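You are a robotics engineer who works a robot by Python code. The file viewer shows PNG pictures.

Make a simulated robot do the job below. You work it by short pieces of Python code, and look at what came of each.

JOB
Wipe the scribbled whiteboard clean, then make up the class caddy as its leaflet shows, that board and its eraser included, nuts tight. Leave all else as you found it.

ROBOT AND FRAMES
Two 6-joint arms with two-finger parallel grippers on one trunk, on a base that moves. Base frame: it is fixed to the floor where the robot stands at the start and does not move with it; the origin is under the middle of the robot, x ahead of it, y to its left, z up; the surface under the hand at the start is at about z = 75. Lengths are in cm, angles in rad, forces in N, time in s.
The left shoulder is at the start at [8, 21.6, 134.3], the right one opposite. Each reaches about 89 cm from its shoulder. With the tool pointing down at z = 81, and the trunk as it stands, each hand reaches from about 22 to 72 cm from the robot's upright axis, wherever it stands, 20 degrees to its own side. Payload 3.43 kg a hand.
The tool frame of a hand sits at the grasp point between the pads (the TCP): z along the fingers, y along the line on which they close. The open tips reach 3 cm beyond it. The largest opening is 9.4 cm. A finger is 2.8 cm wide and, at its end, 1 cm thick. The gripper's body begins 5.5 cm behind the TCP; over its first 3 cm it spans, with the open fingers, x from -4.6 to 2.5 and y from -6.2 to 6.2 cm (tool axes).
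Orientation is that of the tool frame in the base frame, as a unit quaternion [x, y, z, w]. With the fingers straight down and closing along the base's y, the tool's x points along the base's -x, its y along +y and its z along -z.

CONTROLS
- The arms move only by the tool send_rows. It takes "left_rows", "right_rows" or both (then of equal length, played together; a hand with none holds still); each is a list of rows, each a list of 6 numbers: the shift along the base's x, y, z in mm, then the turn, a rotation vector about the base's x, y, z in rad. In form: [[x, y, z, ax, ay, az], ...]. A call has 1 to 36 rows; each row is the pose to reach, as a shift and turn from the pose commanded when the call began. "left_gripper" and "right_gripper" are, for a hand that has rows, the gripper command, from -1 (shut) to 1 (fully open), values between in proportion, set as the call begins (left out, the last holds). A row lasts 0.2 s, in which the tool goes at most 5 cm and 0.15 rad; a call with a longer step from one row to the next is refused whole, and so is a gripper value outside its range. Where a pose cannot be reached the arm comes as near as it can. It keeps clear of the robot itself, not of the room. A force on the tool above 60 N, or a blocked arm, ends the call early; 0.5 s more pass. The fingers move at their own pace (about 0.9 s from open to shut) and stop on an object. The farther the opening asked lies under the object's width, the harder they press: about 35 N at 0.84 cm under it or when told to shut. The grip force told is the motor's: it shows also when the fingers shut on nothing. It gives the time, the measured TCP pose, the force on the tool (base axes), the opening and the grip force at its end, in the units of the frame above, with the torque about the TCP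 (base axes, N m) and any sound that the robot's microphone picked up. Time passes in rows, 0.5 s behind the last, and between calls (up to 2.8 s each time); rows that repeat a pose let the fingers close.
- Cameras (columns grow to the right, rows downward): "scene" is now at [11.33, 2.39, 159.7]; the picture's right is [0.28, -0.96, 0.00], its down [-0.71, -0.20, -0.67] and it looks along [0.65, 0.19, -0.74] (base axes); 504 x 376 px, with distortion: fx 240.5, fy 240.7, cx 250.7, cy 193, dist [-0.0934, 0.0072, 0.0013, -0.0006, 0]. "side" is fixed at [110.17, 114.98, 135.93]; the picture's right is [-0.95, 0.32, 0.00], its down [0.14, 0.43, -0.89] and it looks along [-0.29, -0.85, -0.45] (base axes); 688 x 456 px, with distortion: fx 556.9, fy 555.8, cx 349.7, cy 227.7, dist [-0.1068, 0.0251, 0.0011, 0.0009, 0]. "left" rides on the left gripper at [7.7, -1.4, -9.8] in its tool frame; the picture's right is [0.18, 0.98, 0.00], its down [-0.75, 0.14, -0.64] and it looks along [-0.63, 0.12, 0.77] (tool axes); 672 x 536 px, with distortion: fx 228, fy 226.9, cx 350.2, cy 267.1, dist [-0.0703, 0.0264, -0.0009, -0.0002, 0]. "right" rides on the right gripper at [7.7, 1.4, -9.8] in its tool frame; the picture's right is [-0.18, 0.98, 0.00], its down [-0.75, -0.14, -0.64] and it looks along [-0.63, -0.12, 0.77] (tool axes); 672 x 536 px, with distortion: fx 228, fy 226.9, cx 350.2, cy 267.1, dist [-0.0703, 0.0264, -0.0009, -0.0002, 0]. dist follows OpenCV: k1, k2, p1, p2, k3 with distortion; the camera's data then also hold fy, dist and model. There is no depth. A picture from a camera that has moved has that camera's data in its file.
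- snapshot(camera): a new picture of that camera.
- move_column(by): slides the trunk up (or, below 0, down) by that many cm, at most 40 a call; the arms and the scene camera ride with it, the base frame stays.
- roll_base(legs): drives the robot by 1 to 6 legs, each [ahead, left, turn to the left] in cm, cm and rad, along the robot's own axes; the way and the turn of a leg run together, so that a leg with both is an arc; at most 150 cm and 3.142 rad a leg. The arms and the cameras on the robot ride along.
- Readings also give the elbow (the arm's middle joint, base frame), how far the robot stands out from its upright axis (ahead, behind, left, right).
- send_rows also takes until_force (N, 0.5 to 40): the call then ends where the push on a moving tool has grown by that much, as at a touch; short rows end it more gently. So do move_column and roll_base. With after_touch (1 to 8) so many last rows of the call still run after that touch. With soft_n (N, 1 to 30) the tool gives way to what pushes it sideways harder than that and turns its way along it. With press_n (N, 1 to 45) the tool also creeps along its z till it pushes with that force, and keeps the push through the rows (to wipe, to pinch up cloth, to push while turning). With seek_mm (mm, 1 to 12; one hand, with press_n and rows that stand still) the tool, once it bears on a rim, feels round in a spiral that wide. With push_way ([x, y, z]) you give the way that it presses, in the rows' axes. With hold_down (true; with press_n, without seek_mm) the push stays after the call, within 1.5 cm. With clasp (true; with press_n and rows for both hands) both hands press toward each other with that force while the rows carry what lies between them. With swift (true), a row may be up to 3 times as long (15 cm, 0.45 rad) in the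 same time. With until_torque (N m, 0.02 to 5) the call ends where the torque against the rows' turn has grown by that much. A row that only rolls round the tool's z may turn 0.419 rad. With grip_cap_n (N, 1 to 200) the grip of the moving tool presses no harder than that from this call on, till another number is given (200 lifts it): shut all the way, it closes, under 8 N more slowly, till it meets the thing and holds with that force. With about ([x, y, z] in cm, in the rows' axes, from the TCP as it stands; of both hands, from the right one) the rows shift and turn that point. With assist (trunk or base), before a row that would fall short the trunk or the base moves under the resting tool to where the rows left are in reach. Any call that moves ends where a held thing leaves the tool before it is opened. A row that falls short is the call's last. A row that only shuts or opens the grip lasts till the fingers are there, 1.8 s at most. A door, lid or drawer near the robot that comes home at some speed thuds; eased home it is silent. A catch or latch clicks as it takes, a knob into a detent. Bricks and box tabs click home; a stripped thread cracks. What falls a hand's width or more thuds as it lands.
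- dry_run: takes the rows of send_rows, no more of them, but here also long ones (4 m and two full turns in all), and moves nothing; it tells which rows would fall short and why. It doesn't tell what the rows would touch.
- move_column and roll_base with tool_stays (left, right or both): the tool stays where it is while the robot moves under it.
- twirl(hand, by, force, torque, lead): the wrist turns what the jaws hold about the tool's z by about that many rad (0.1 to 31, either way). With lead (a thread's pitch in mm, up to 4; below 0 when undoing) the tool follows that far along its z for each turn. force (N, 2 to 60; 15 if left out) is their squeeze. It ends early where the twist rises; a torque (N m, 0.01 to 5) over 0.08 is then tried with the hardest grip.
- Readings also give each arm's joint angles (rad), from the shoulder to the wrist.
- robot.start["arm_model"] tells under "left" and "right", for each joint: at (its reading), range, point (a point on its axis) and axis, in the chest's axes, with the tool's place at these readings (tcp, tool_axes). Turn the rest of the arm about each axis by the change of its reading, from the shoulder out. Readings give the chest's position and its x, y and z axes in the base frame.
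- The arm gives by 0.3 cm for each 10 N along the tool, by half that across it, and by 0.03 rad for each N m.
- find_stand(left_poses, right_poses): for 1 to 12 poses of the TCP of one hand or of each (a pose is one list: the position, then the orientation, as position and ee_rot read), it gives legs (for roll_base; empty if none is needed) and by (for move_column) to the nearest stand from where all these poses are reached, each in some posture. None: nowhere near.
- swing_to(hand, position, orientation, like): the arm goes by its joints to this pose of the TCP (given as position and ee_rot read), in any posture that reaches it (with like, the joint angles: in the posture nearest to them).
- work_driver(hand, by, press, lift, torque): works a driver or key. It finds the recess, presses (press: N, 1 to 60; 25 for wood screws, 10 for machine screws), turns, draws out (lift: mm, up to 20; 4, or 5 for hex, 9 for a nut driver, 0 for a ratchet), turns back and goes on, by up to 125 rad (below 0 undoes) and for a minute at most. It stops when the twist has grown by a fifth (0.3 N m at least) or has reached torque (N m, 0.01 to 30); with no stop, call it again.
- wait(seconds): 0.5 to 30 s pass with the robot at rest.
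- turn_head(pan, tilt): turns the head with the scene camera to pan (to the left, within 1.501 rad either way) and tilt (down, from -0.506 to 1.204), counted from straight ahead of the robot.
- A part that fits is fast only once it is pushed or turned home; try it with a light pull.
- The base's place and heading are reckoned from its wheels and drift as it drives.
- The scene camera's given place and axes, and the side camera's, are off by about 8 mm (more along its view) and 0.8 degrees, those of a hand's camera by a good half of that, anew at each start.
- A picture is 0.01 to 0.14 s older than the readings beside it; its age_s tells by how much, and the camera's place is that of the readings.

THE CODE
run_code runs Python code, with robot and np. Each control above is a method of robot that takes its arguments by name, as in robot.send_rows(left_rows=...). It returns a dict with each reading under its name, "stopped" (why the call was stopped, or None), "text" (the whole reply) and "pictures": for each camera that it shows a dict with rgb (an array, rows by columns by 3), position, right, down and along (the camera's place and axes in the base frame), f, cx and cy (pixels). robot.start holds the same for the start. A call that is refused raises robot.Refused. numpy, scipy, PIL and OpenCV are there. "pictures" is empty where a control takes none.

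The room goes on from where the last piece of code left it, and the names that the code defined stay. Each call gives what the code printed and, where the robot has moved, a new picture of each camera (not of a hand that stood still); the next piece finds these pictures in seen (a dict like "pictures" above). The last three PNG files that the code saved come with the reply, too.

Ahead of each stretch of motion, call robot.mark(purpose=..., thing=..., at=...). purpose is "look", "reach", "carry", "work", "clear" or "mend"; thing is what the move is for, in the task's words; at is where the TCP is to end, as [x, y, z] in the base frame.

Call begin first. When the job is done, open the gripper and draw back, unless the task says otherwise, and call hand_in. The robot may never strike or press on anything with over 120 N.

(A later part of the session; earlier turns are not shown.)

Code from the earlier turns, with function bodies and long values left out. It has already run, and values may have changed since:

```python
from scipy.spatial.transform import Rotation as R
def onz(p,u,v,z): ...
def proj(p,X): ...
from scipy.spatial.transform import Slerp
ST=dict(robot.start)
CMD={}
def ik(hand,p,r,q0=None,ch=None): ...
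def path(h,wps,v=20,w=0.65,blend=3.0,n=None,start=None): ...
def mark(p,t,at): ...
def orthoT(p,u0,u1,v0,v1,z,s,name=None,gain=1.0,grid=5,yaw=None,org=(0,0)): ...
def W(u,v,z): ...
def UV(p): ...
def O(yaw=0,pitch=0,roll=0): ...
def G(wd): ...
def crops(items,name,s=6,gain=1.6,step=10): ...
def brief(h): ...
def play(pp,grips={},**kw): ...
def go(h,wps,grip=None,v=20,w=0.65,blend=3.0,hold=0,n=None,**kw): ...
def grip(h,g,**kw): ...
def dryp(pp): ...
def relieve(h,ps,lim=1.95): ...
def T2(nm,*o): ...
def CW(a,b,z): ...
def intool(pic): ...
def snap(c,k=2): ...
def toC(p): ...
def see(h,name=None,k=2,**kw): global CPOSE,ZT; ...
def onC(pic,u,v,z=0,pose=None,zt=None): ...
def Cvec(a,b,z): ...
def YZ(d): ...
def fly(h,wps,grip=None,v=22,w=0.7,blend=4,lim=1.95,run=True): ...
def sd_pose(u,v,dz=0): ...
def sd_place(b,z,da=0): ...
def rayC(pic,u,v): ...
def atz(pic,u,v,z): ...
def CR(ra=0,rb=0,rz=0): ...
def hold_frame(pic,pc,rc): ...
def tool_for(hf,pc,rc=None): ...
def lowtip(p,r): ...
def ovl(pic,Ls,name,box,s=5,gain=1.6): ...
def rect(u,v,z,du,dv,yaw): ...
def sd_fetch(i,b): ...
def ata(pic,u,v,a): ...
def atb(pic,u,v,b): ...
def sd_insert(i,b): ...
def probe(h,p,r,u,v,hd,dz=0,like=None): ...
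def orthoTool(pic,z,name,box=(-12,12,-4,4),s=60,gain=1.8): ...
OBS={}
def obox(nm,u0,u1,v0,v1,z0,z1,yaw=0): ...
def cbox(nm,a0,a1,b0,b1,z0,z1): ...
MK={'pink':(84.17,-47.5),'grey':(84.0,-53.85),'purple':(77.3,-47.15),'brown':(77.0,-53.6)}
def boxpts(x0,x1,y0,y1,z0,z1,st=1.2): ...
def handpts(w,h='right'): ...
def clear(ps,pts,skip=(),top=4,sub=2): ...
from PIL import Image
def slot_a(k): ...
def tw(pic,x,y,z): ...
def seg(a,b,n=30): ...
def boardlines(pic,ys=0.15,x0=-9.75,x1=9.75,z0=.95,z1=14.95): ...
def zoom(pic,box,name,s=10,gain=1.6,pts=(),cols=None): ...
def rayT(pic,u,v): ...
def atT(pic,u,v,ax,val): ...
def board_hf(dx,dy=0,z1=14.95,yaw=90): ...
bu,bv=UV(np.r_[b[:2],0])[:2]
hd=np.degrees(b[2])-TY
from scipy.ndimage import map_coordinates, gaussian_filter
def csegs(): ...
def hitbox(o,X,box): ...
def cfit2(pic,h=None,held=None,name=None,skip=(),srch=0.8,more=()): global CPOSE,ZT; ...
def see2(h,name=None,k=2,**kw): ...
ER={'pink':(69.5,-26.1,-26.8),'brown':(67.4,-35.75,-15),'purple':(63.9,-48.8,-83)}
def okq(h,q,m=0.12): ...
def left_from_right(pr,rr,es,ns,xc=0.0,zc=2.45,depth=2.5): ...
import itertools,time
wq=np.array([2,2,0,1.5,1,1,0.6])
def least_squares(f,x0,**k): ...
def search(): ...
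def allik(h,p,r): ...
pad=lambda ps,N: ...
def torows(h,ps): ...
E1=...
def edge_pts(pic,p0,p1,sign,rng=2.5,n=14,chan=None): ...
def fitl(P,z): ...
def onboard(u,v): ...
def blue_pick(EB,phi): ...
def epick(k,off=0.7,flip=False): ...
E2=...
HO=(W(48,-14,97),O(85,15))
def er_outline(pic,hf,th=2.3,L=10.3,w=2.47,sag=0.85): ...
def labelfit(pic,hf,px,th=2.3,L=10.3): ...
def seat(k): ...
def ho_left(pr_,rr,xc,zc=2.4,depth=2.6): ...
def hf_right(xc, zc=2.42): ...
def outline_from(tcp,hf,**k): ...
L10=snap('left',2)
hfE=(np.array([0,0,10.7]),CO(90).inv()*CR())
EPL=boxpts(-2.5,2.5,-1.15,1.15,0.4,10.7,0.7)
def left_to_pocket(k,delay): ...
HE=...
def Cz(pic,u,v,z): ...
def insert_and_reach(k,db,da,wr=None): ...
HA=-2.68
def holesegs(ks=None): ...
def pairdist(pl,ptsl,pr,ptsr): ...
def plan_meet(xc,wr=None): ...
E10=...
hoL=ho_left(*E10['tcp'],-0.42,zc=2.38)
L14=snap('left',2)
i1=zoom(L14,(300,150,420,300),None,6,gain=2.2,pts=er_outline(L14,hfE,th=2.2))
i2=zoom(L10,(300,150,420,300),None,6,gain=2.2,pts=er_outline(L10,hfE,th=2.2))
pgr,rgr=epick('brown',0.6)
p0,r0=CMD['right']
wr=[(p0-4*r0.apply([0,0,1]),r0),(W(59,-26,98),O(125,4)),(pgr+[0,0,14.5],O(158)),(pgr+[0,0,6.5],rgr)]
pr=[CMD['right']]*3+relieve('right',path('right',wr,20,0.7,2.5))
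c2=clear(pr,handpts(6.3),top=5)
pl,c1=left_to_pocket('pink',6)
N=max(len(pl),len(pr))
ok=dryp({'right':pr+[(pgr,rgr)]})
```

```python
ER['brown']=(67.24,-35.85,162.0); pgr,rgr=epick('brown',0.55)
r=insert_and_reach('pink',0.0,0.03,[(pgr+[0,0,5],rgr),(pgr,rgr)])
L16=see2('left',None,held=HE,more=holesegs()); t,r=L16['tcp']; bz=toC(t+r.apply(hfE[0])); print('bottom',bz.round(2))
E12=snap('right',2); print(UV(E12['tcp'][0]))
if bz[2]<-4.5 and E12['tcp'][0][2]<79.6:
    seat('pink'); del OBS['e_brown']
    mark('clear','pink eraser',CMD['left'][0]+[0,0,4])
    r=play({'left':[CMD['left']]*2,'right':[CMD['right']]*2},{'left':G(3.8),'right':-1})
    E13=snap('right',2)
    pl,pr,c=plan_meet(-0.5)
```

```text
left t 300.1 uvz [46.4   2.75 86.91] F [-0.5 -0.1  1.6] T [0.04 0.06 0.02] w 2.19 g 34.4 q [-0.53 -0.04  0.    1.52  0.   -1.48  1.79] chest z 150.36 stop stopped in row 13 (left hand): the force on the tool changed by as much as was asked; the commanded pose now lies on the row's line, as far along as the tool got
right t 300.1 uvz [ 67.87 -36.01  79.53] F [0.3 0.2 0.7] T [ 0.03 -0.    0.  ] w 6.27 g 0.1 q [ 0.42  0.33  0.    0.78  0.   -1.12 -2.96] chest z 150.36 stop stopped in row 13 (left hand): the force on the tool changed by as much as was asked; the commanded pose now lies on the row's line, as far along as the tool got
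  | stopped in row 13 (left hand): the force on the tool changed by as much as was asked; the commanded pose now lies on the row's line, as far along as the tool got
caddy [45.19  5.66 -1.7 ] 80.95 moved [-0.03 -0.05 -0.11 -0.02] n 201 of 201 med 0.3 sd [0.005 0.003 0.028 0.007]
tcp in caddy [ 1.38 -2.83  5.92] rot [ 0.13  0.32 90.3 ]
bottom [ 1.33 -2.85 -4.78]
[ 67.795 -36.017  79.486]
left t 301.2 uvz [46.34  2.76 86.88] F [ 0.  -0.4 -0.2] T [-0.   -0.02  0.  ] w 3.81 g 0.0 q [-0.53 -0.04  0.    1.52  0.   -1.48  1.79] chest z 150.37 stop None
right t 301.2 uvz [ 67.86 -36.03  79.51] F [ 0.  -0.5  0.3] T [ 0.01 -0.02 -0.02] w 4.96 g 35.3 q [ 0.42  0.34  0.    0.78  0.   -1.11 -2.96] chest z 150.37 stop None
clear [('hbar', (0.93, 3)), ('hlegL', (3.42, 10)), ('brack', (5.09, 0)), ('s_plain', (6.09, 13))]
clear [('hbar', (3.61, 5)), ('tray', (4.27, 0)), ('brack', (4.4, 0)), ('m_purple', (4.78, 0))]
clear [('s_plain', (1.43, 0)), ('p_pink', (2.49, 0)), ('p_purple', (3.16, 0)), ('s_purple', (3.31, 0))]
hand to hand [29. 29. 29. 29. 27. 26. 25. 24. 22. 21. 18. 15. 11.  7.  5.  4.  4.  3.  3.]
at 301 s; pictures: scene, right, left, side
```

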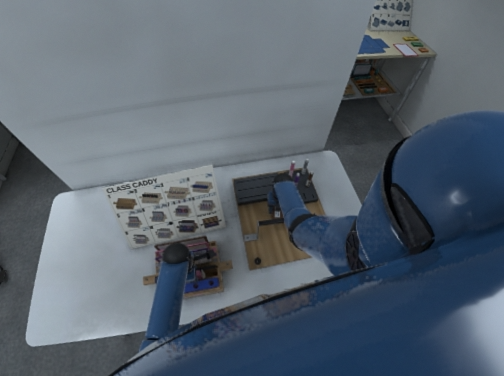

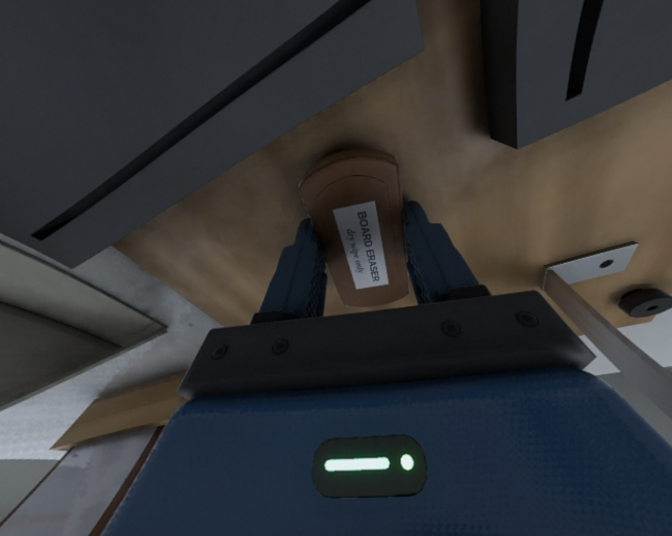

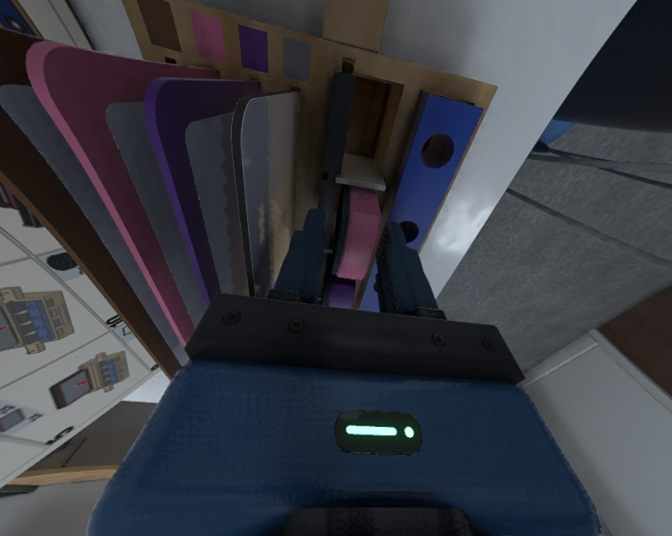

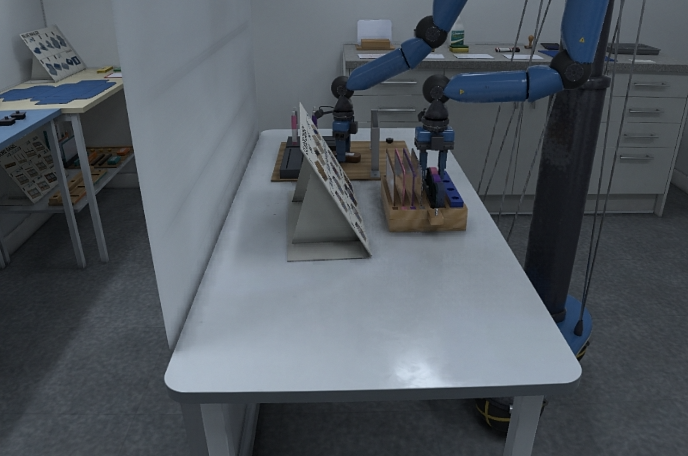

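```python
p0,r0=CMD['right']; mid=Slerp([0,1],R.concatenate([r0,HO[1]]))
wr=[(np.r_[p0[:2],93.5],mid(0.08)),(p0*0.78+HO[0]*0.22+[0,0,14.8],mid(0.35)),(p0*0.4+HO[0]*0.6+[0,0,8.3],mid(0.75)),HO]
pl,pr,c=plan_meet(-0.5,wr)
if c>1.3 and dryp({'left':pl,'right':pr}):
    mark('carry','brown eraser',HO[0])
    r=play({'left':pl,'right':pr})
    L17=snap('left',2); E14=snap('right',2); hfR=hf_right(-0.5,2.55)
    i1=zoom(L17,(310,135,410,255),None,8,gain=2.2,pts=outline_from(E14['tcp'],hfR,th=2.2)); i2=zoom(E14,(290,140,420,332),None,5,gain=1.8,pts=outline_from(E14['tcp'],hfR,th=2.2))
    Image.fromarray(np.hstack([i1,i2])).save('a.png')
```

```text
clear [('hbar', (2.11, 3)), ('hlegL', (3.64, 10)), ('brack', (4.95, 0)), ('s_plain', (6.09, 13))]
clear [('tray', (4.19, 0)), ('brack', (4.31, 0)), ('hbar', (4.4, 0)), ('m_purple', (4.49, 0))]
clear [('s_plain', (1.43, 0)), ('p_pink', (2.49, 0)), ('p_purple', (3.16, 0)), ('s_purple', (3.31, 0))]
hand to hand [29. 29. 29. 29. 29. 27. 25. 24. 22. 21. 18. 14. 11.  7.  5.  4.  4.  3.  3.]
dry 19 every row is in reach
left t 305.5 uvz [49.06 -2.83 97.64] F [ 0.2 -0.3  0. ] T [-0.01 -0.04  0.  ] w 3.81 g 0.1 q [-0.12  0.11  0.    1.2   1.25 -1.74  2.82] chest z 150.37 stop None
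right t 305.5 uvz [ 48.02 -13.88  96.88] F [ 0.8 -0.1  0. ] T [-0.01 -0.    0.03] w 4.99 g 34.5 q [-0.2  -0.31  0.    2.07  0.22 -1.61 -0.98] chest z 150.37 stop None
at 305 s; pictures: scene, right, left, side, a.png
```

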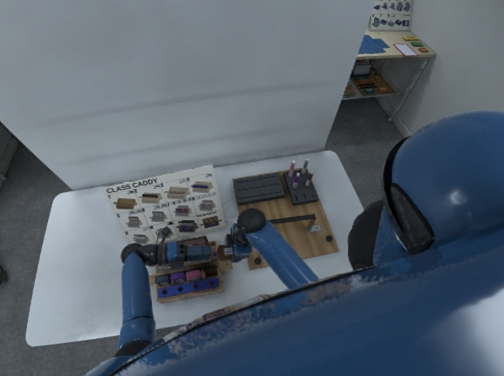

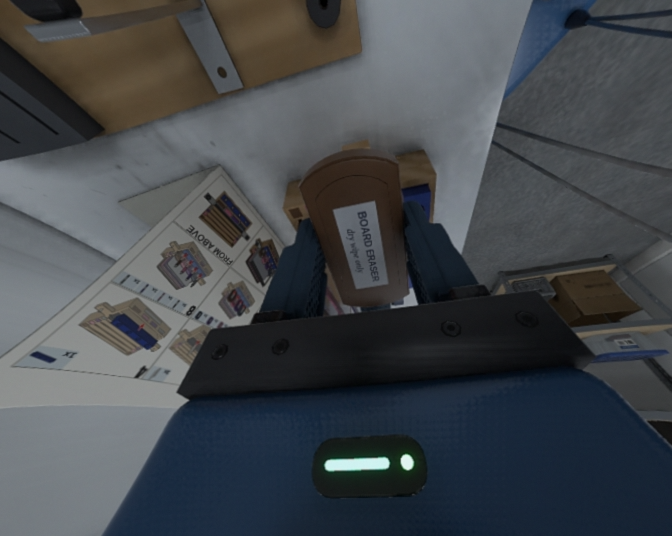

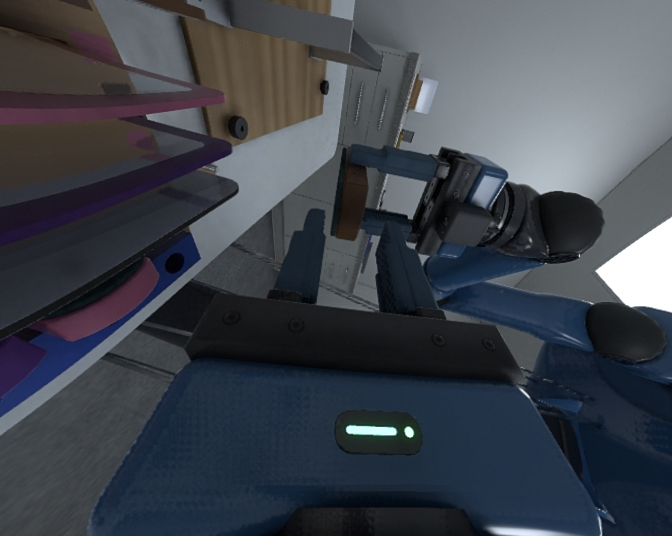

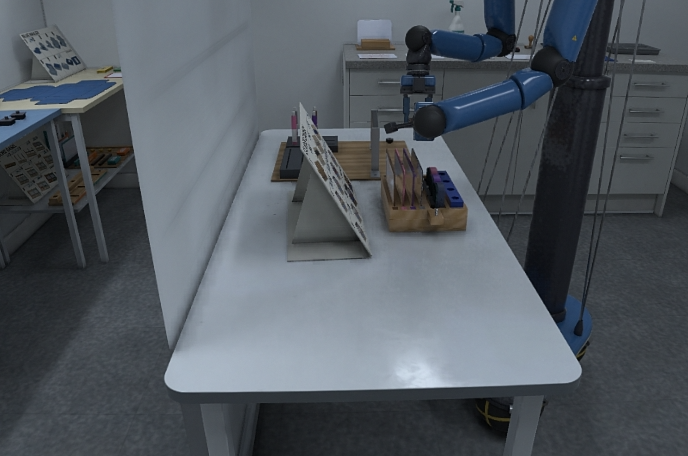

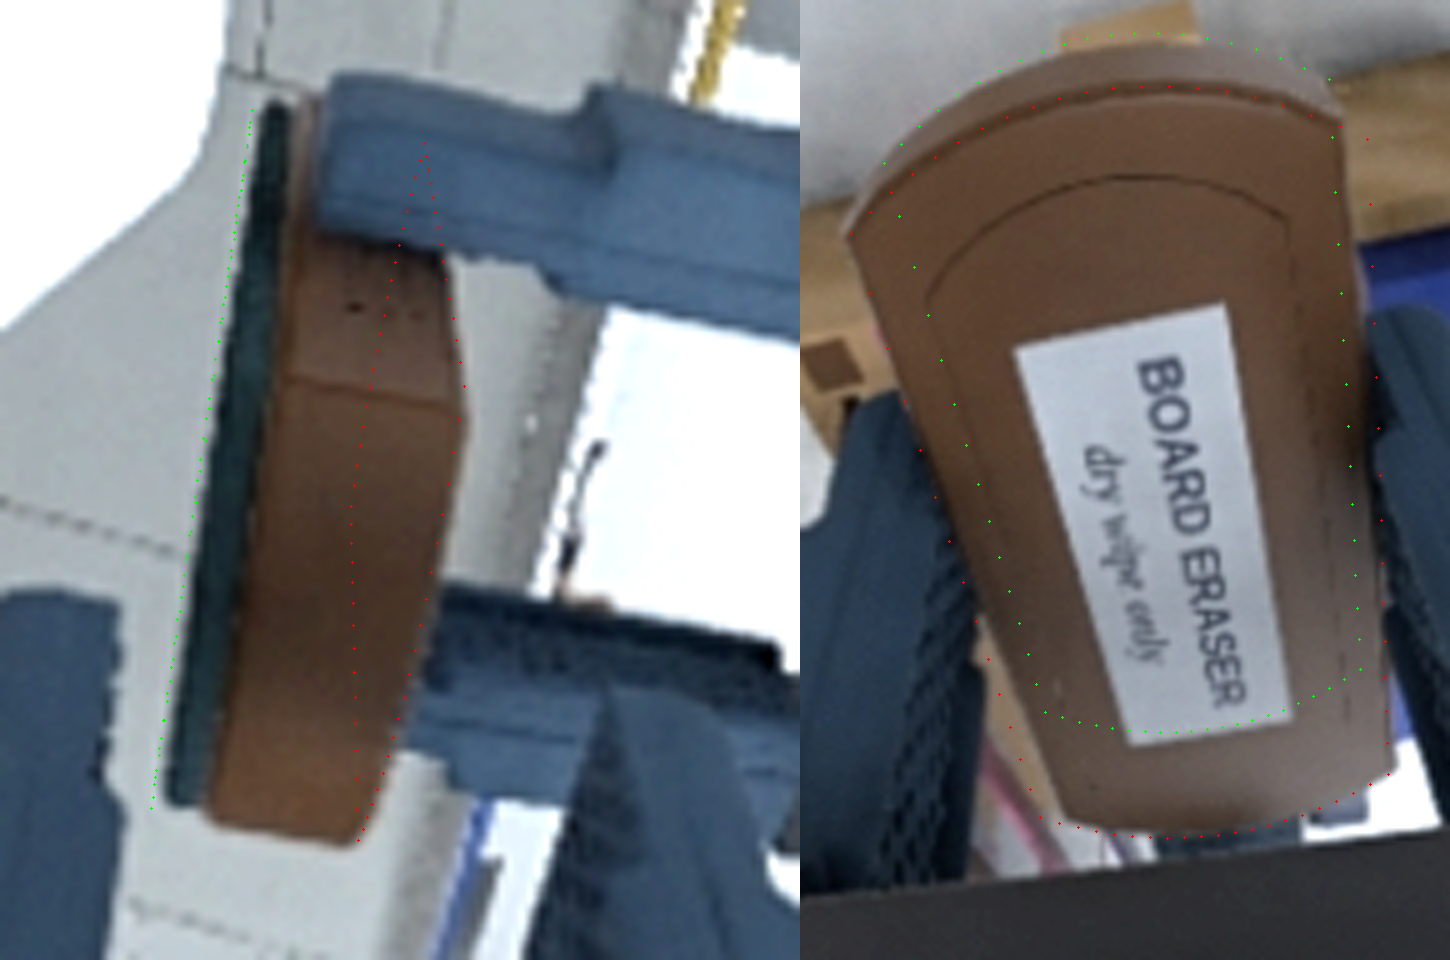

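```python
def lab(pic,P,z):
    px=(np.array(P,float)-[800,0]+.5)/5-.5+[290,140]; X=np.array([atT(pic,u,v,2,z) for u,v in px]); d=(X[0]+X[1]-X[2]-X[3])/2
    return X.mean(0).round(2),np.degrees(np.arctan2(d[1],d[0])).round(2),np.linalg.norm(d).round(2)
print(lab(E10,[(1022,339),(1235,303),(1282,721),(1120,743)],1.32)); cb=lab(E14,[(1013,349),(1226,302),(1293,720),(1131,746)],1.45); print(cb)
ang=cb[1]-lab(E10,[(1022,339),(1235,303),(1282,721),(1120,743)],1.32)[1]; print(ang)
t,r=E14['tcp']; r2=r*R.from_rotvec([0,0,np.radians(ang)])
hoL=ho_left(t,r2,-0.5,zc=2.52)
mark('reach','brown eraser',hoL[0])
r=go('left',[hoL],v=10)
r=grip('left',-1); brief('right')
L18=snap('left',1); snap('right',1)
zoom(L18,(300,150,420,300),'a.png',6,gain=2.2,pts=er_outline(L18,hfE,th=2.2))
print(MK)
```

```text
(array([-0.45,  0.01,  1.32]), np.float64(-0.02), np.float64(5.86))
(array([-0.59,  0.02,  1.45]), np.float64(-2.35), np.float64(5.95))
-2.33
left t 306.8 uvz [48.31 -7.49 96.09] F [-0.6  0.9  0. ] T [-0.01  0.03  0.02] w 3.81 g 0.1 q [-0.25  0.06  0.    1.21  1.3  -1.57  2.82] chest z 150.37 stop None
left t 307.6 uvz [48.29 -7.45 96.1 ] F [0.6 0.7 2.2] T [-0.08  0.01 -0.05] w 2.22 g 35.0 q [-0.24  0.06  0.    1.2   1.3  -1.57  2.82] chest z 150.37 stop None
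right t 307.6 uvz [ 47.99 -13.9   96.83] F [-0.9 -1.3 -1.5] T [-0.01 -0.02  0.1 ] w 4.91 g 32.3 q [-0.2  -0.31  0.    2.07  0.22 -1.61 -0.99] chest z 150.37 stop None
{'pink': (84.17, -47.5), 'grey': (84.0, -53.85), 'purple': (77.3, -47.15), 'brown': (77.0, -53.6)}
at 308 s; pictures: scene, left, side, a.png
```

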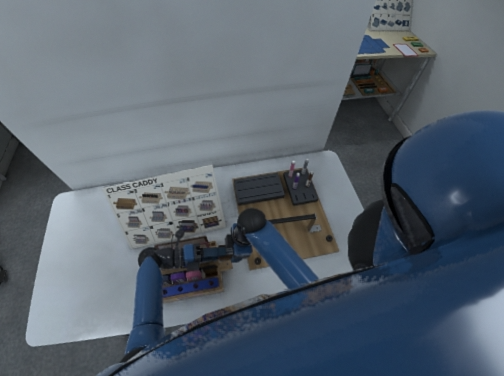

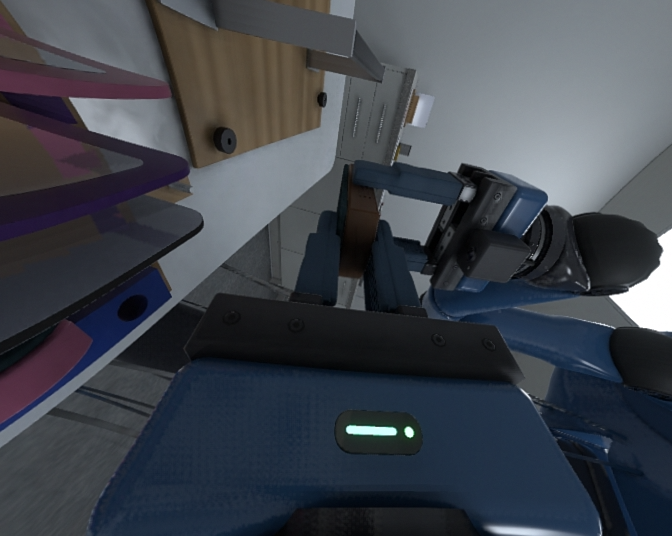

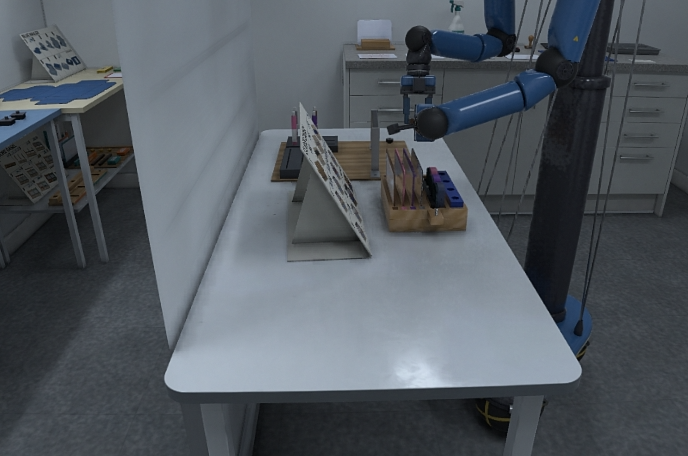

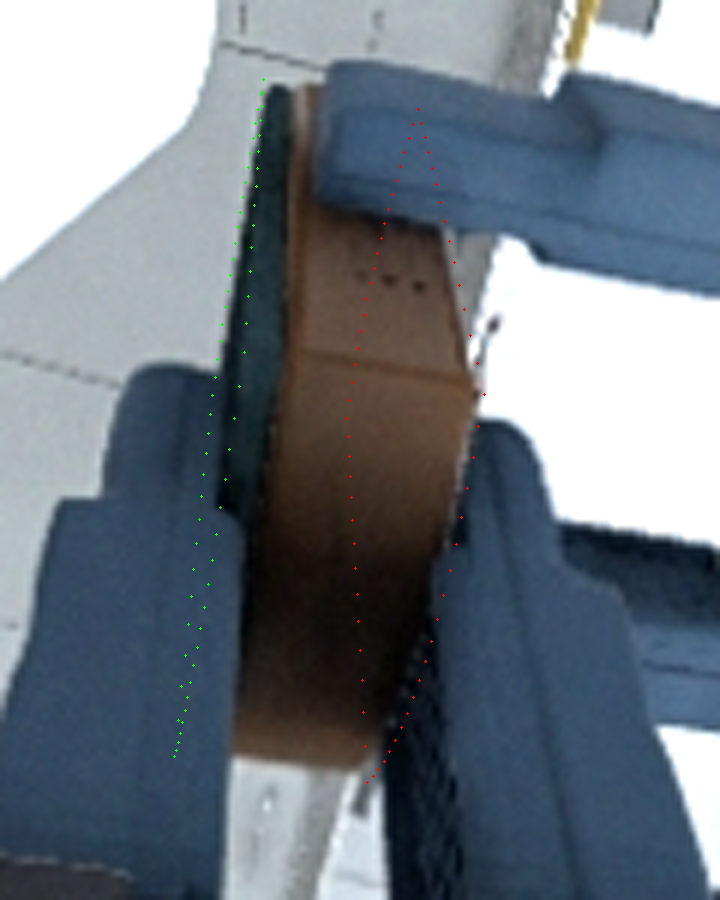

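```python
TILT=25
def mk_pick(k,yaw=-12,ztip=85.6):
    r_=O(yaw,TILT); tip=W(*MK[k],ztip)+0.6*W(np.cos(np.radians(yaw)),np.sin(np.radians(yaw)),0)
    return tip-3*r_.apply([0,0,1]),r_
pm,rm=mk_pick('grey'); prem=pm-3.0*rm.apply([0,0,1])+[0,0,5]
p0,r0=CMD['right']
wr=[(p0-4*r0.apply([0,0,1]),r0),(W(62,-33,100),O(35,18)),(prem+[0,0,1.5]+W(-4,3,0),O(-6,24)),(prem,rm)]
pr=[CMD['right']]*3+relieve('right',path('right',wr,22,0.7,2.5)); c2=clear(pr,handpts(6.3),top=5); clear([(pm,rm)],handpts(3.4),top=5)
pl,c1=left_to_pocket('brown',6)
N=max(len(pl),len(pr)); print(len(pl),len(pr)); c3=pairdist(pad(pl,N),np.r_[EPL,handpts(2.2,'left')],pad(pr,N),handpts(6.3))
print(probe('right',pm,rm,bu,bv,hd,-5))
if c1>0.9 and c2>1.2 and c3>0.5 and dryp({'left':pad(pl,N),'right':pad(pr,N)}):
    mark('carry','brown eraser',tool_for(hfE,(1.32,-8.56,-5))[0])
    r=play({'left':pad(pl,N),'right':pad(pr,N)},{'right':G(6.3)})
    L19=see2('left','a.png',held=HE,more=holesegs()); M1=snap('right',2)
    zoom(L19,(300,130,420,280),'b.png',7,gain=2.0,pts=er_outline(L19,hfE,th=2.2))
```

```text
clear [('m_pink', (3.2, 18)), ('m_grey', (3.88, 18)), ('m_brown', (4.14, 17)), ('m_purple', (4.32, 16)), ('hbar', (6.75, 11))]
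clear [('m_grey', (0.63, 0)), ('m_pink', (1.98, 0)), ('m_brown', (2.61, 0)), ('m_purple', (3.06, 0)), ('block', (6.71, 0))]
clear [('div', (2.73, 18)), ('rack', (2.86, 18)), ('p_pink', (3.42, 18)), ('stud-1', (3.68, 18))]
clear [('s_plain', (2.37, 21)), ('s_purple', (3.56, 0)), ('s_pink', (5.03, 0)), ('p_pink', (5.12, 21))]
22 19
hand to hand [ 1.  1.  1.  1.  2.  3.  3.  5.  9. 14. 19. 24. 29. 32. 34. 36. 38. 39. 39. 39. 40. 40.]
ok [ 0.69  0.59  0.    0.76  0.11 -0.93 -0.25]
dry 22 every row is in reach
left t 312.9 uvz [46.13 -2.93 94.13] F [ 0.6 -0.4  0.6] T [-0.02  0.06  0.  ] w 2.22 g 35.4 q [-0.7  -0.01  0.    1.72 -0.   -1.7   1.96] chest z 150.37 stop None
right t 312.9 uvz [ 82.14 -53.59  96.14] F [ 1.1 -0.7  1.6] T [-0.03  0.02  0.01] w 6.31 g 0.1 q [ 0.7   0.5   0.    1.    0.11 -1.08 -0.24] chest z 150.37 stop None
caddy [45.22  5.69 -1.54] 81.0 moved [0.03 0.04 0.16 0.05] n 180 of 202 med 0.21 sd [0.011 0.007 0.053 0.014]
tcp in caddy [ 1.25 -8.55 13.07] rot [ 0.08 -0.22 89.94]
at 313 s; pictures: scene, right, left, side, a.png, b.png
```

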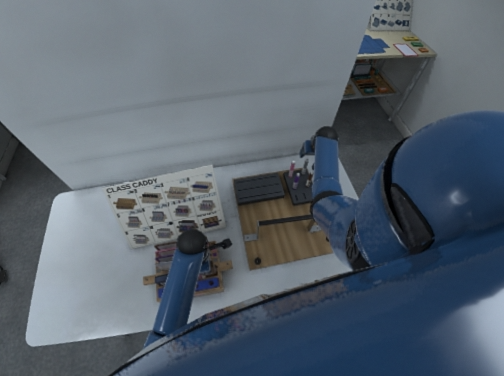

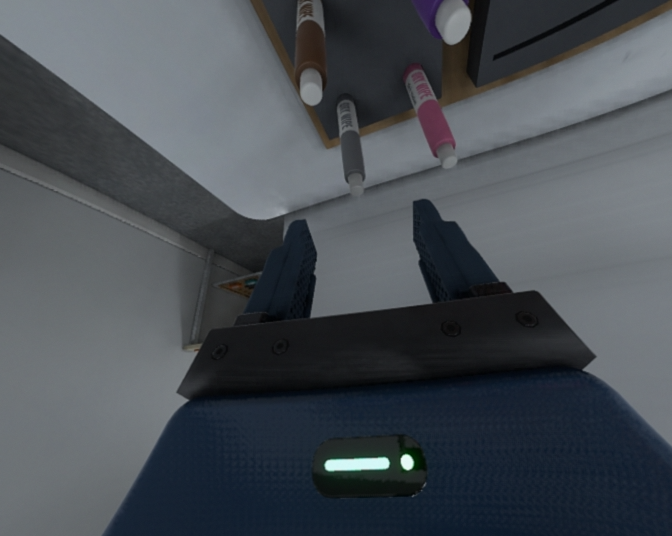

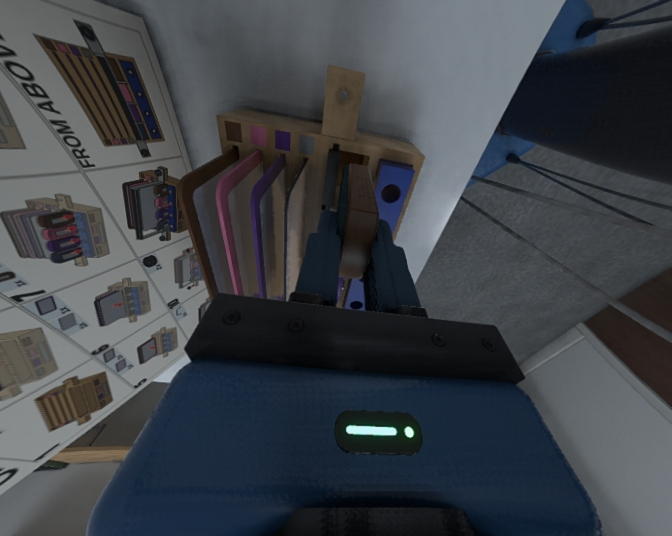

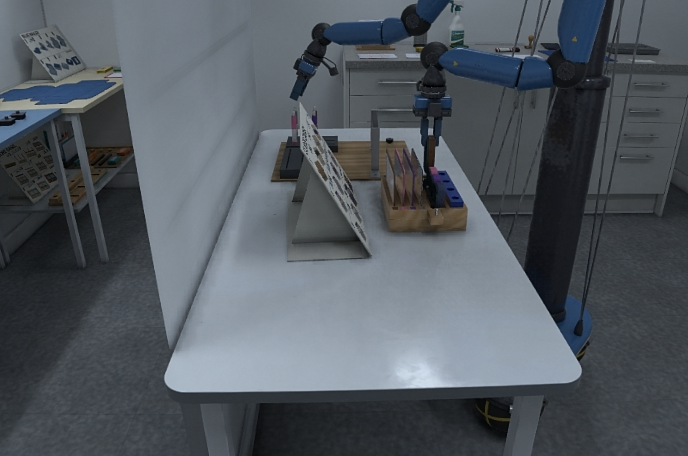

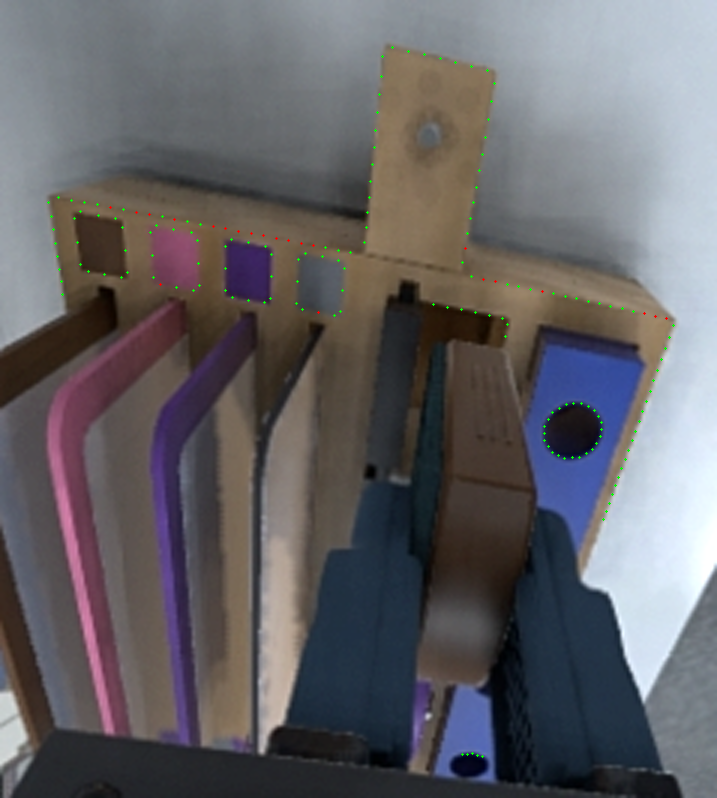

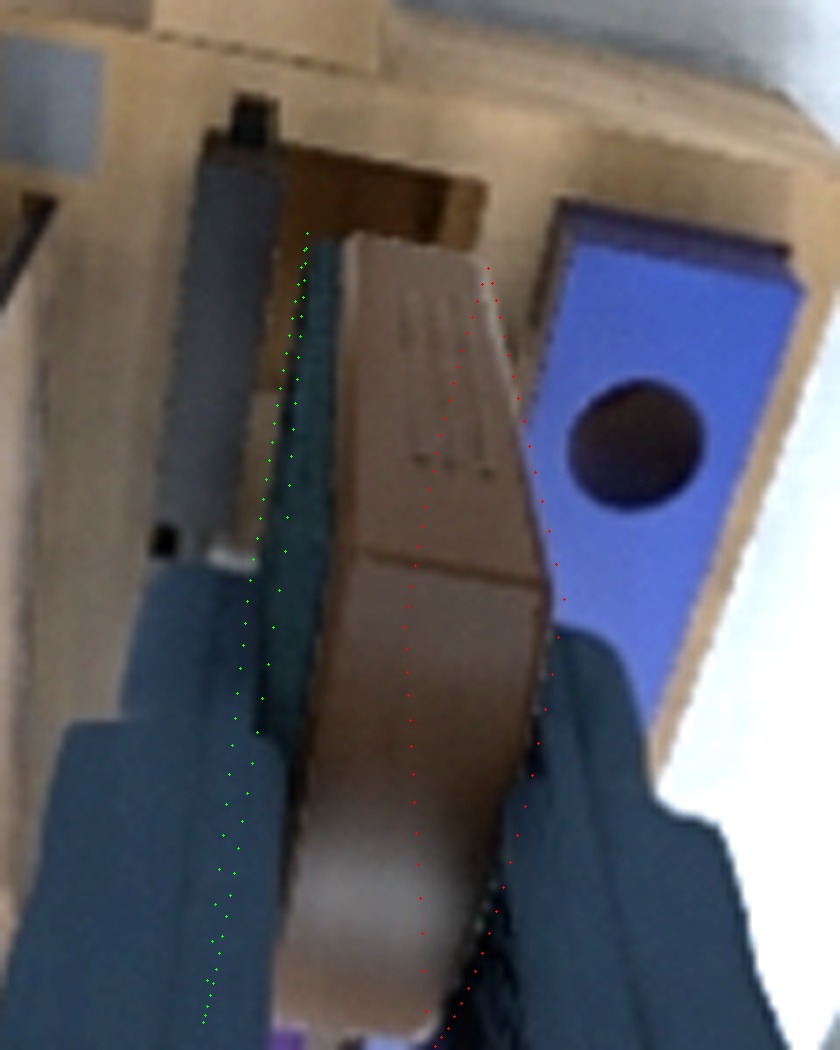

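```python
r=insert_and_reach('brown',0.03,0.02)
L20=see2('left',None,held=HE,more=holesegs()); t,r=L20['tcp']; bz=toC(t+r.apply(hfE[0])); print('bottom',bz.round(2))
crops([(M1,285,0,385,205),(M1,390,0,490,205)],'a.png',s=5,gain=1.8)
crops([(E1,0,110,260,270)],'b.png',s=5,gain=1.6)
```

```text
left t 316.8 uvz [46.31 -2.94 86.95] F [-0.5 -0.5  1.7] T [-0.02  0.06  0.01] w 2.22 g 35.3 q [-0.69  0.01  0.    1.47  0.   -1.48  1.95] chest z 150.36 stop stopped in row 13 (left hand): the force on the tool changed by as much as was asked; the commanded pose now lies on the row's line, as far along as the tool got
  | stopped in row 13 (left hand): the force on the tool changed by as much as was asked; the commanded pose now lies on the row's line, as far along as the tool got
caddy [45.18  5.69 -1.59] 80.98 moved [-0.04 -0.   -0.05 -0.02] n 152 of 170 med 0.25 sd [0.008 0.005 0.038 0.009]
tcp in caddy [ 1.38 -8.55  5.95] rot [-0.05  0.4  89.91]
bottom [ 1.35 -8.61 -4.75]
at 317 s; pictures: scene, left, side, a.png, b.png
```

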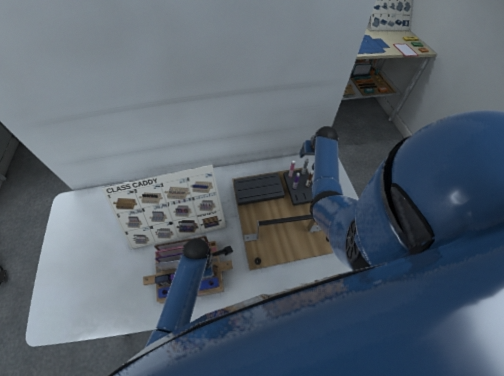

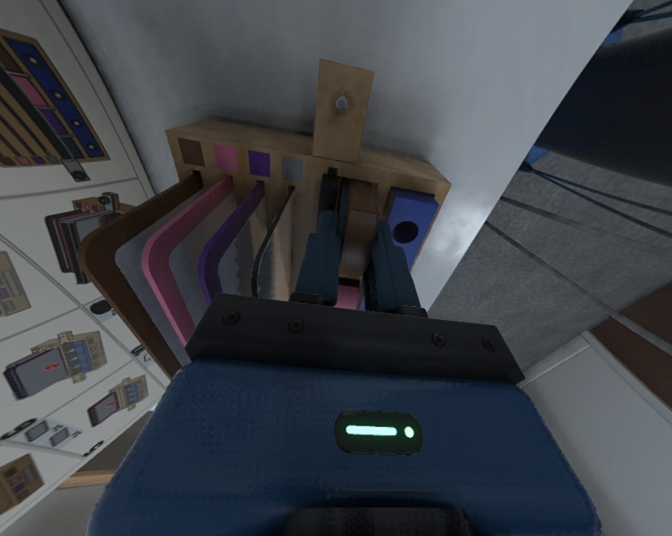

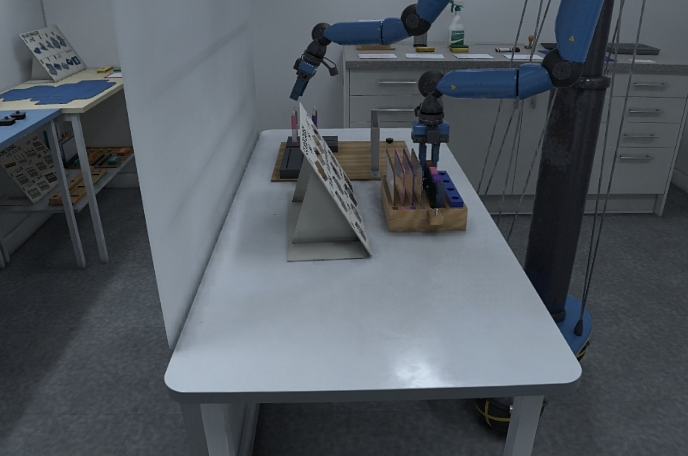

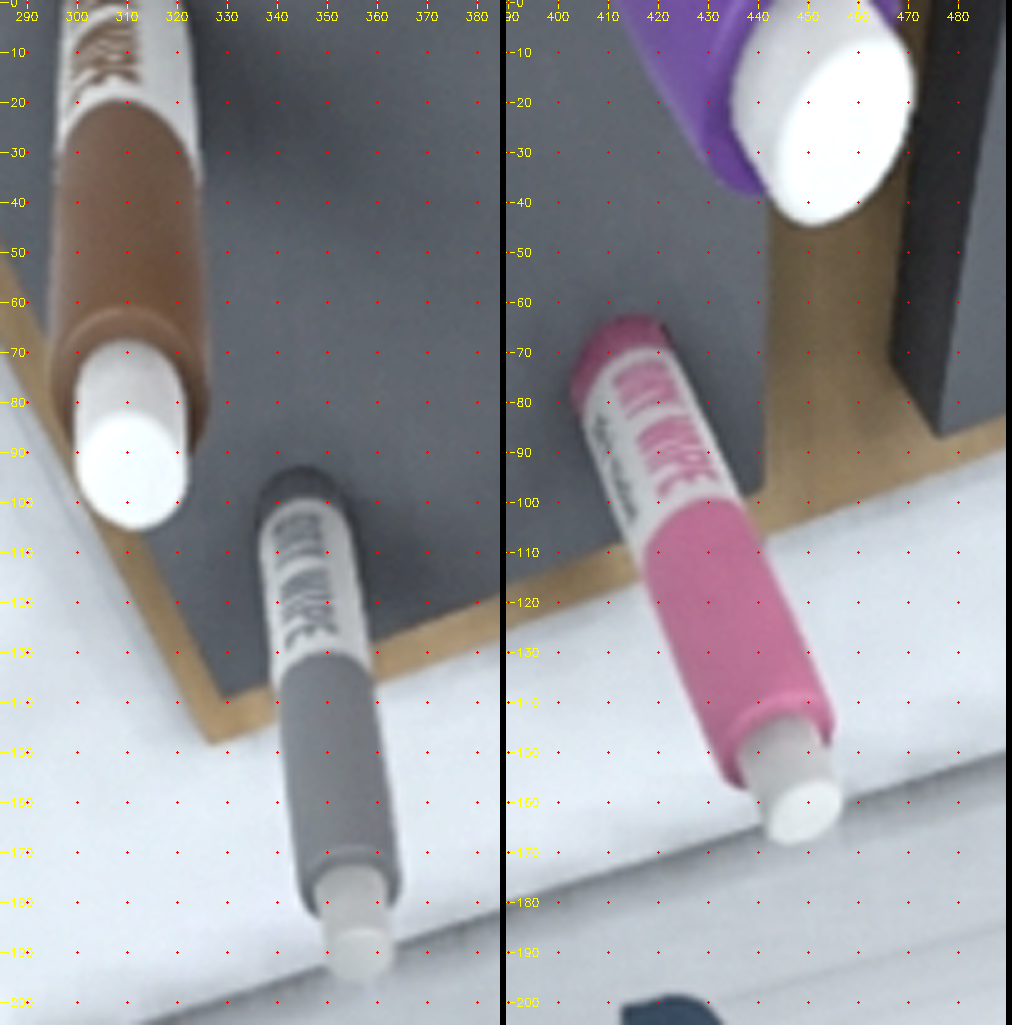

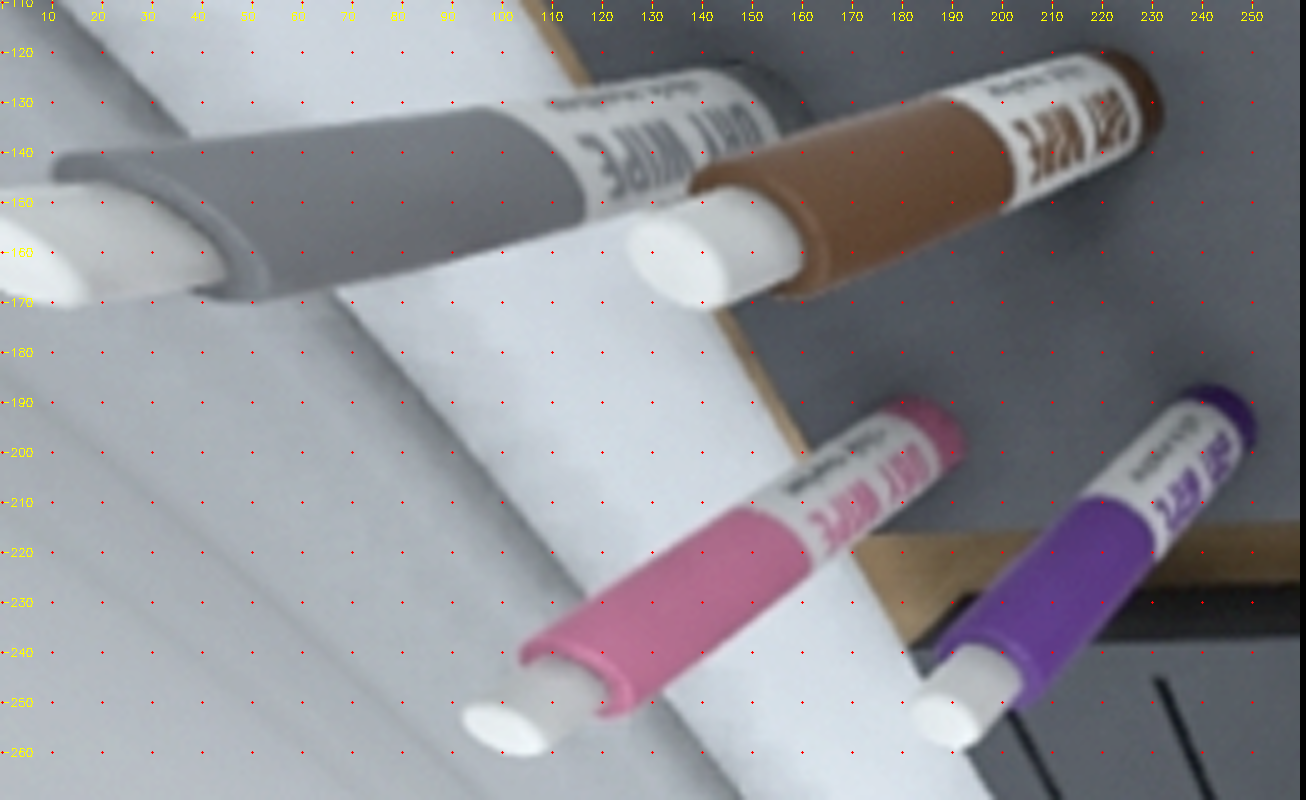

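```python
tops={}
for k,a,b in[('brown',(311,93.3),(135,161.8)),('pink',(449.3,161.8),(100.3,255.3)),('purple',(457.5,25.8),(188.8,253.5)),('grey',(356.7,190.3),(4,161))]:
    tops[k]=T2(k,(M1,*a),(E1,*b))
def sil(pic,A,B,rad,fr):
    c=np.array(pic['position']); d=(B-A)/np.linalg.norm(B-A); P=A+np.array(fr)[:,None]*(B-A); v=c-P; v-=np.outer(v@d,d); L=np.linalg.norm(v,axis=1)[:,None]; v/=L; s=np.cross(d,v)
    k=rad/L; return [P+rad*(k*v+sg*np.sqrt(1-k*k)*s) for sg in(1,-1)]
def cylfit(pics,A,B,rad,fr,rng=(3,2,1.5),freer=True,prior=0.5,name=None,vis=None):
    d=(B-A)/np.linalg.norm(B-A); e1=np.cross(d,[0,1,0.]); e1/=np.linalg.norm(e1); e2=np.cross(d,e1); x=np.zeros(5)
    ims=[gaussian_filter(np.log(p['rgb'].astype(float)+12),(0.6,0.6,0)) for p in pics]
    frs=fr if isinstance(fr,list) else [fr]*len(pics)
    def mod(x,i): return np.concatenate([proj(pics[i],S) for S in sil(pics[i],A+x[0]*e1+x[1]*e2,B+x[2]*e1+x[3]*e2,rad+x[4],frs[i])])
    for rg in rng:
        obs=[]
        for i,im in enumerate(ims):
            p=mod(x,i); n_=len(frs[i]); t=np.r_[np.gradient(p[:n_],axis=0),np.gradient(p[n_:],axis=0)]; t/=np.linalg.norm(t,axis=1)[:,None]; n=np.c_[-t[:,1],t[:,0]]
            s=np.arange(-rg-.25,rg+.26,.125); q=p[:,None]+s[None,:,None]*n[:,None]
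            sm=lambda q:np.stack([map_coordinates(im[...,k],[q[...,1],q[...,0]],order=1,mode='nearest') for k in range(3)],-1)
            Rr=np.linalg.norm(sm(q+.6*n[:,None])-sm(q-.6*n[:,None]),axis=-1); k=Rr.argmax(1)
            m=(k>1)&(k<len(s)-2)&(Rr.max(1)>0.1)&(p[:,0]>2)&(p[:,1]>2)&(p[:,0]<im.shape[1]-3)&(p[:,1]<im.shape[0]-3)
            obs.append((p+s[k][:,None]*n,n,m))
        f=least_squares(lambda y:np.concatenate([((mod(y,i)-q)*n).sum(1)[m] for i,(q,n,m) in enumerate(obs)]+[y[:4]*0.3/prior,[y[4]*(1 if freer else 300)]]),x,loss='cauchy',f_scale=0.35); x=f.x
    sd=np.sqrt(np.diag(np.linalg.inv(f.jac.T@f.jac)))*0.3
    print('cyl n',[int(o[2].sum()) for o in obs],'med',np.median(abs(f.fun[:-5])).round(2),'rad',round(rad+x[4],3),'sd',sd.round(2))
    A2,B2=A+x[0]*e1+x[1]*e2,B+x[2]*e1+x[3]*e2
    if name:
        Is=[]
        for i,p in enumerate(pics):
            S=sil(p,A2,B2,rad+x[4],frs[i]); q=mod(x,i); x0,y0=np.maximum(q.min(0)-25,0).astype(int); x1,y1=np.minimum(q.max(0)+25,[p['rgb'].shape[1],p['rgb'].shape[0]]).astype(int)
            I=zoom(p,(x0,y0,x1,y1),None,max(1,int(min(900/(y1-y0),700/(x1-x0)))),1.8,pts=S); Is.append(np.pad(I,((0,1000-I.shape[0]),(0,4),(0,0))))
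        Image.fromarray(np.hstack(Is)).save(name)
    return A2,B2,rad+x[4]
MA={}
for k in tops:
    tp=np.array(tops[k]); A=W(*MK[k],78.25); B=W(tp[0],tp[1],88.25)
    A,B,rad=cylfit([M1,E1,E2] if k!='grey' else [M1,E1],A,B,0.88,np.linspace(0.1,0.95,30),name='a.png' if k=='grey' else None); MA[k]=(A,B); print(k,UV(A).round(2),UV(B).round(2))
```

```text
brown [ 76.97 -53.56  89.54] [0.16 0.16]
pink [ 83.97 -47.39  89.7 ] [0.16 0.16]
purple [ 77.3  -46.98  89.34] [0.17 0.17]
grey [ 83.72 -53.74  89.68] [0.19 0.19]
cyl n [45, 58, 14] med 0.26 rad 0.826 sd [0.02 0.01 0.01 0.01 0.  ]
brown [ 76.72 -53.48  78.25] [ 76.82 -53.52  88.25]
cyl n [40, 47, 4] med 0.25 rad 0.742 sd [0.15 0.03 0.08 0.01 0.  ]
pink [ 82.   -48.12  78.21] [ 82.6  -47.86  88.23]
cyl n [2, 52, 49] med 0.33 rad 0.949 sd [0.33 0.14 0.28 0.11 0.02]
purple [ 77.83 -46.42  78.24] [ 79.58 -45.13  88.22]
cyl n [56, 49] med 0.28 rad 0.795 sd [0.05 0.02 0.04 0.01 0.  ]
grey [ 83.16 -53.69  78.22] [ 83.4  -53.74  88.24]
at 317 s; pictures: a.png
```

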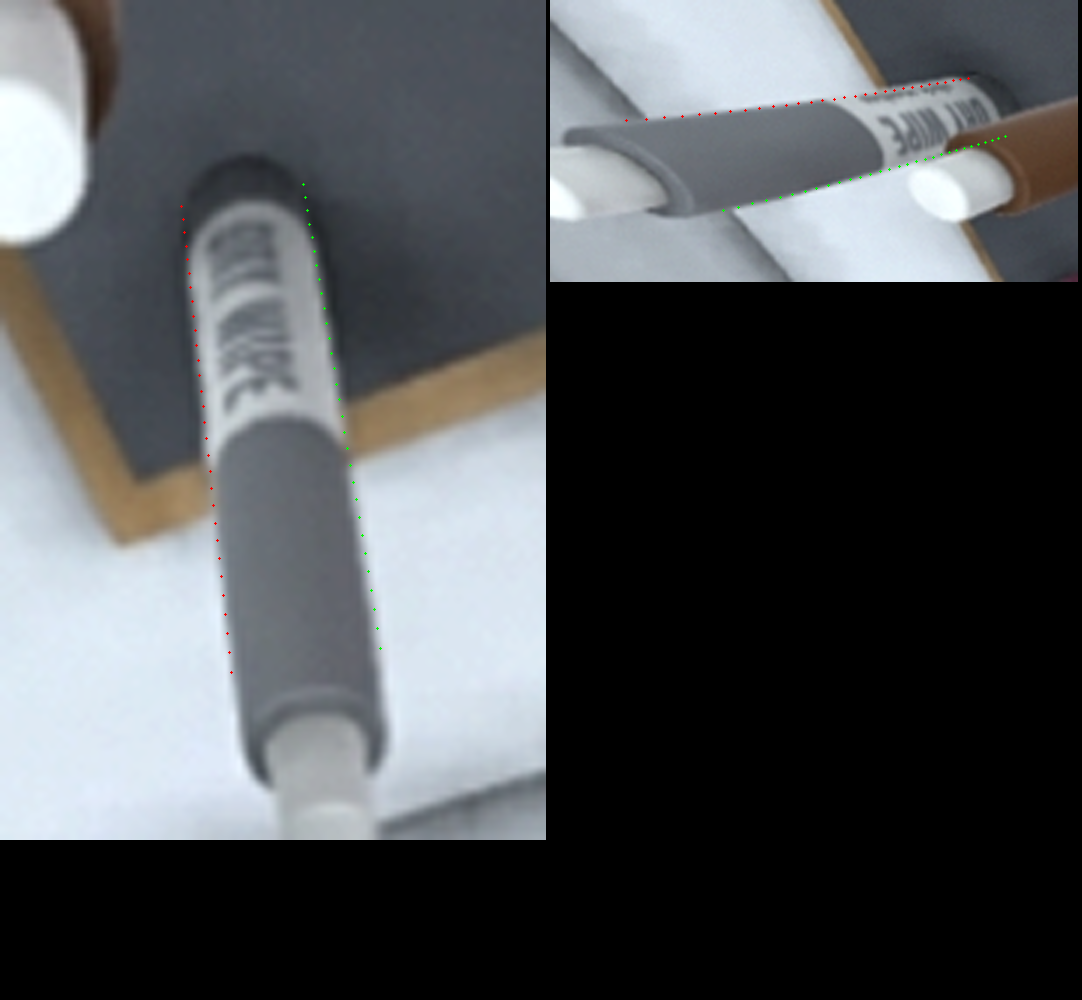

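```python
for k,px in[('brown',(311,93.3)),('pink',(449.3,161.8)),('purple',(457.5,25.8)),('grey',(356.7,190.3))]: print(k,UV(np.ravel(onz(M1,*px,89.6))).round(2))
print('base grey',UV(np.ravel(onz(M1,344.6,92.8,78.25))).round(2),'pink',UV(np.ravel(onz(M1,412.5,63,78.25))).round(2))
seat('brown')
t,r=L20['tcp']; camT=r.inv().apply(np.array(L20['position'])-t); camR=[r.inv().apply(np.array(L20[k])) for k in('right','down','along')]
def fakepic(p,r):
    d=dict(L20); d['position']=p+r.apply(camT); d['right'],d['down'],d['along']=[r.apply(c) for c in camR]; return d
qL=np.array(ST['left_joint angles']); out=[]
for (u,v),zaz,tl,roll in itertools.product([(42,31),(46,33),(38,32)],(-130,-110,-90,-70,-50,0),(0,25,45,65),range(0,360,30)):
    if tl==0 and zaz!=0: continue
    r_=O(zaz,tl,roll); p=W(u,v,99); q,e=ik('left',p,r_,qL)
    if e>.03 or not okq('left',q,0.1): continue
    fp=fakepic(p-[0,0,5],r_); X=np.array([CW(HA,8.5,2),CW(HA,-8.5,2),CW(3.2,15.4,1)]); px=proj(fp,X); dv=UV(X[0]-fp['position'])
    if ((X-fp['position'])@fp['along']).min()<3 or px[:,0].min()<40 or px[:,0].max()>630 or px[:,1].min()<25 or px[:,1].max()>260: continue
    if ((px[:,1]>185)&(abs(px[:,0]-355)<100)).any() or abs(dv[0])>0.45*abs(dv[1]): continue
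    out.append((np.linalg.norm((q-qL)*wq),(u,v),zaz,tl,roll,q.round(2),px.round(0).tolist()))
out.sort(key=lambda x:x[0])
for o in out[:6]: print(o)
```

```text
brown [ 77.07 -53.67  89.6 ]
pink [ 84.23 -47.45  89.6 ]
purple [ 77.29 -47.19  89.6 ]
grey [ 84.02 -53.89  89.6 ]
base grey [ 83.19 -53.59  78.25] pink [ 83.36 -47.35  78.25]
(np.float64(2.5503987091268465), (46, 33), -50, 25, 150, array([ 0.54,  0.1 ,  0.  ,  1.68,  0.45, -1.81,  2.07]), [[475.0, 213.0], [573.0, 188.0], [418.0, 173.0]])
(np.float64(2.667834056980761), (42, 31), -50, 25, 150, array([ 0.59, -0.02,  0.  ,  1.81,  0.45, -1.85,  2.03]), [[461.0, 183.0], [567.0, 160.0], [397.0, 136.0]])
(np.float64(2.901892774652595), (38, 32), 0, 25, 180, array([ 0.66, -0.26,  0.  ,  2.04,  0.35, -1.52,  2.23]), [[508.0, 219.0], [630.0, 246.0], [463.0, 149.0]])
(np.float64(2.9033436810443014), (38, 32), -50, 25, 150, array([ 0.7 , -0.06,  0.  ,  1.86,  0.44, -1.9 ,  1.93]), [[467.0, 144.0], [580.0, 123.0], [401.0, 89.0]])
(np.float64(3.0259514410248927), (42, 31), -50, 45, 180, array([ 0.75,  0.02,  0.  ,  1.64,  0.78, -1.87,  1.4 ]), [[439.0, 172.0], [525.0, 100.0], [361.0, 171.0]])
(np.float64(3.1278471629248705), (46, 33), -50, 25, 330, array([ 0.54,  0.1 ,  0.  ,  1.68,  0.45, -1.81, -1.07]), [[195.0, 129.0], [91.0, 135.0], [283.0, 174.0]])
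at 317 s; pictures: none, as the robot has not moved
```

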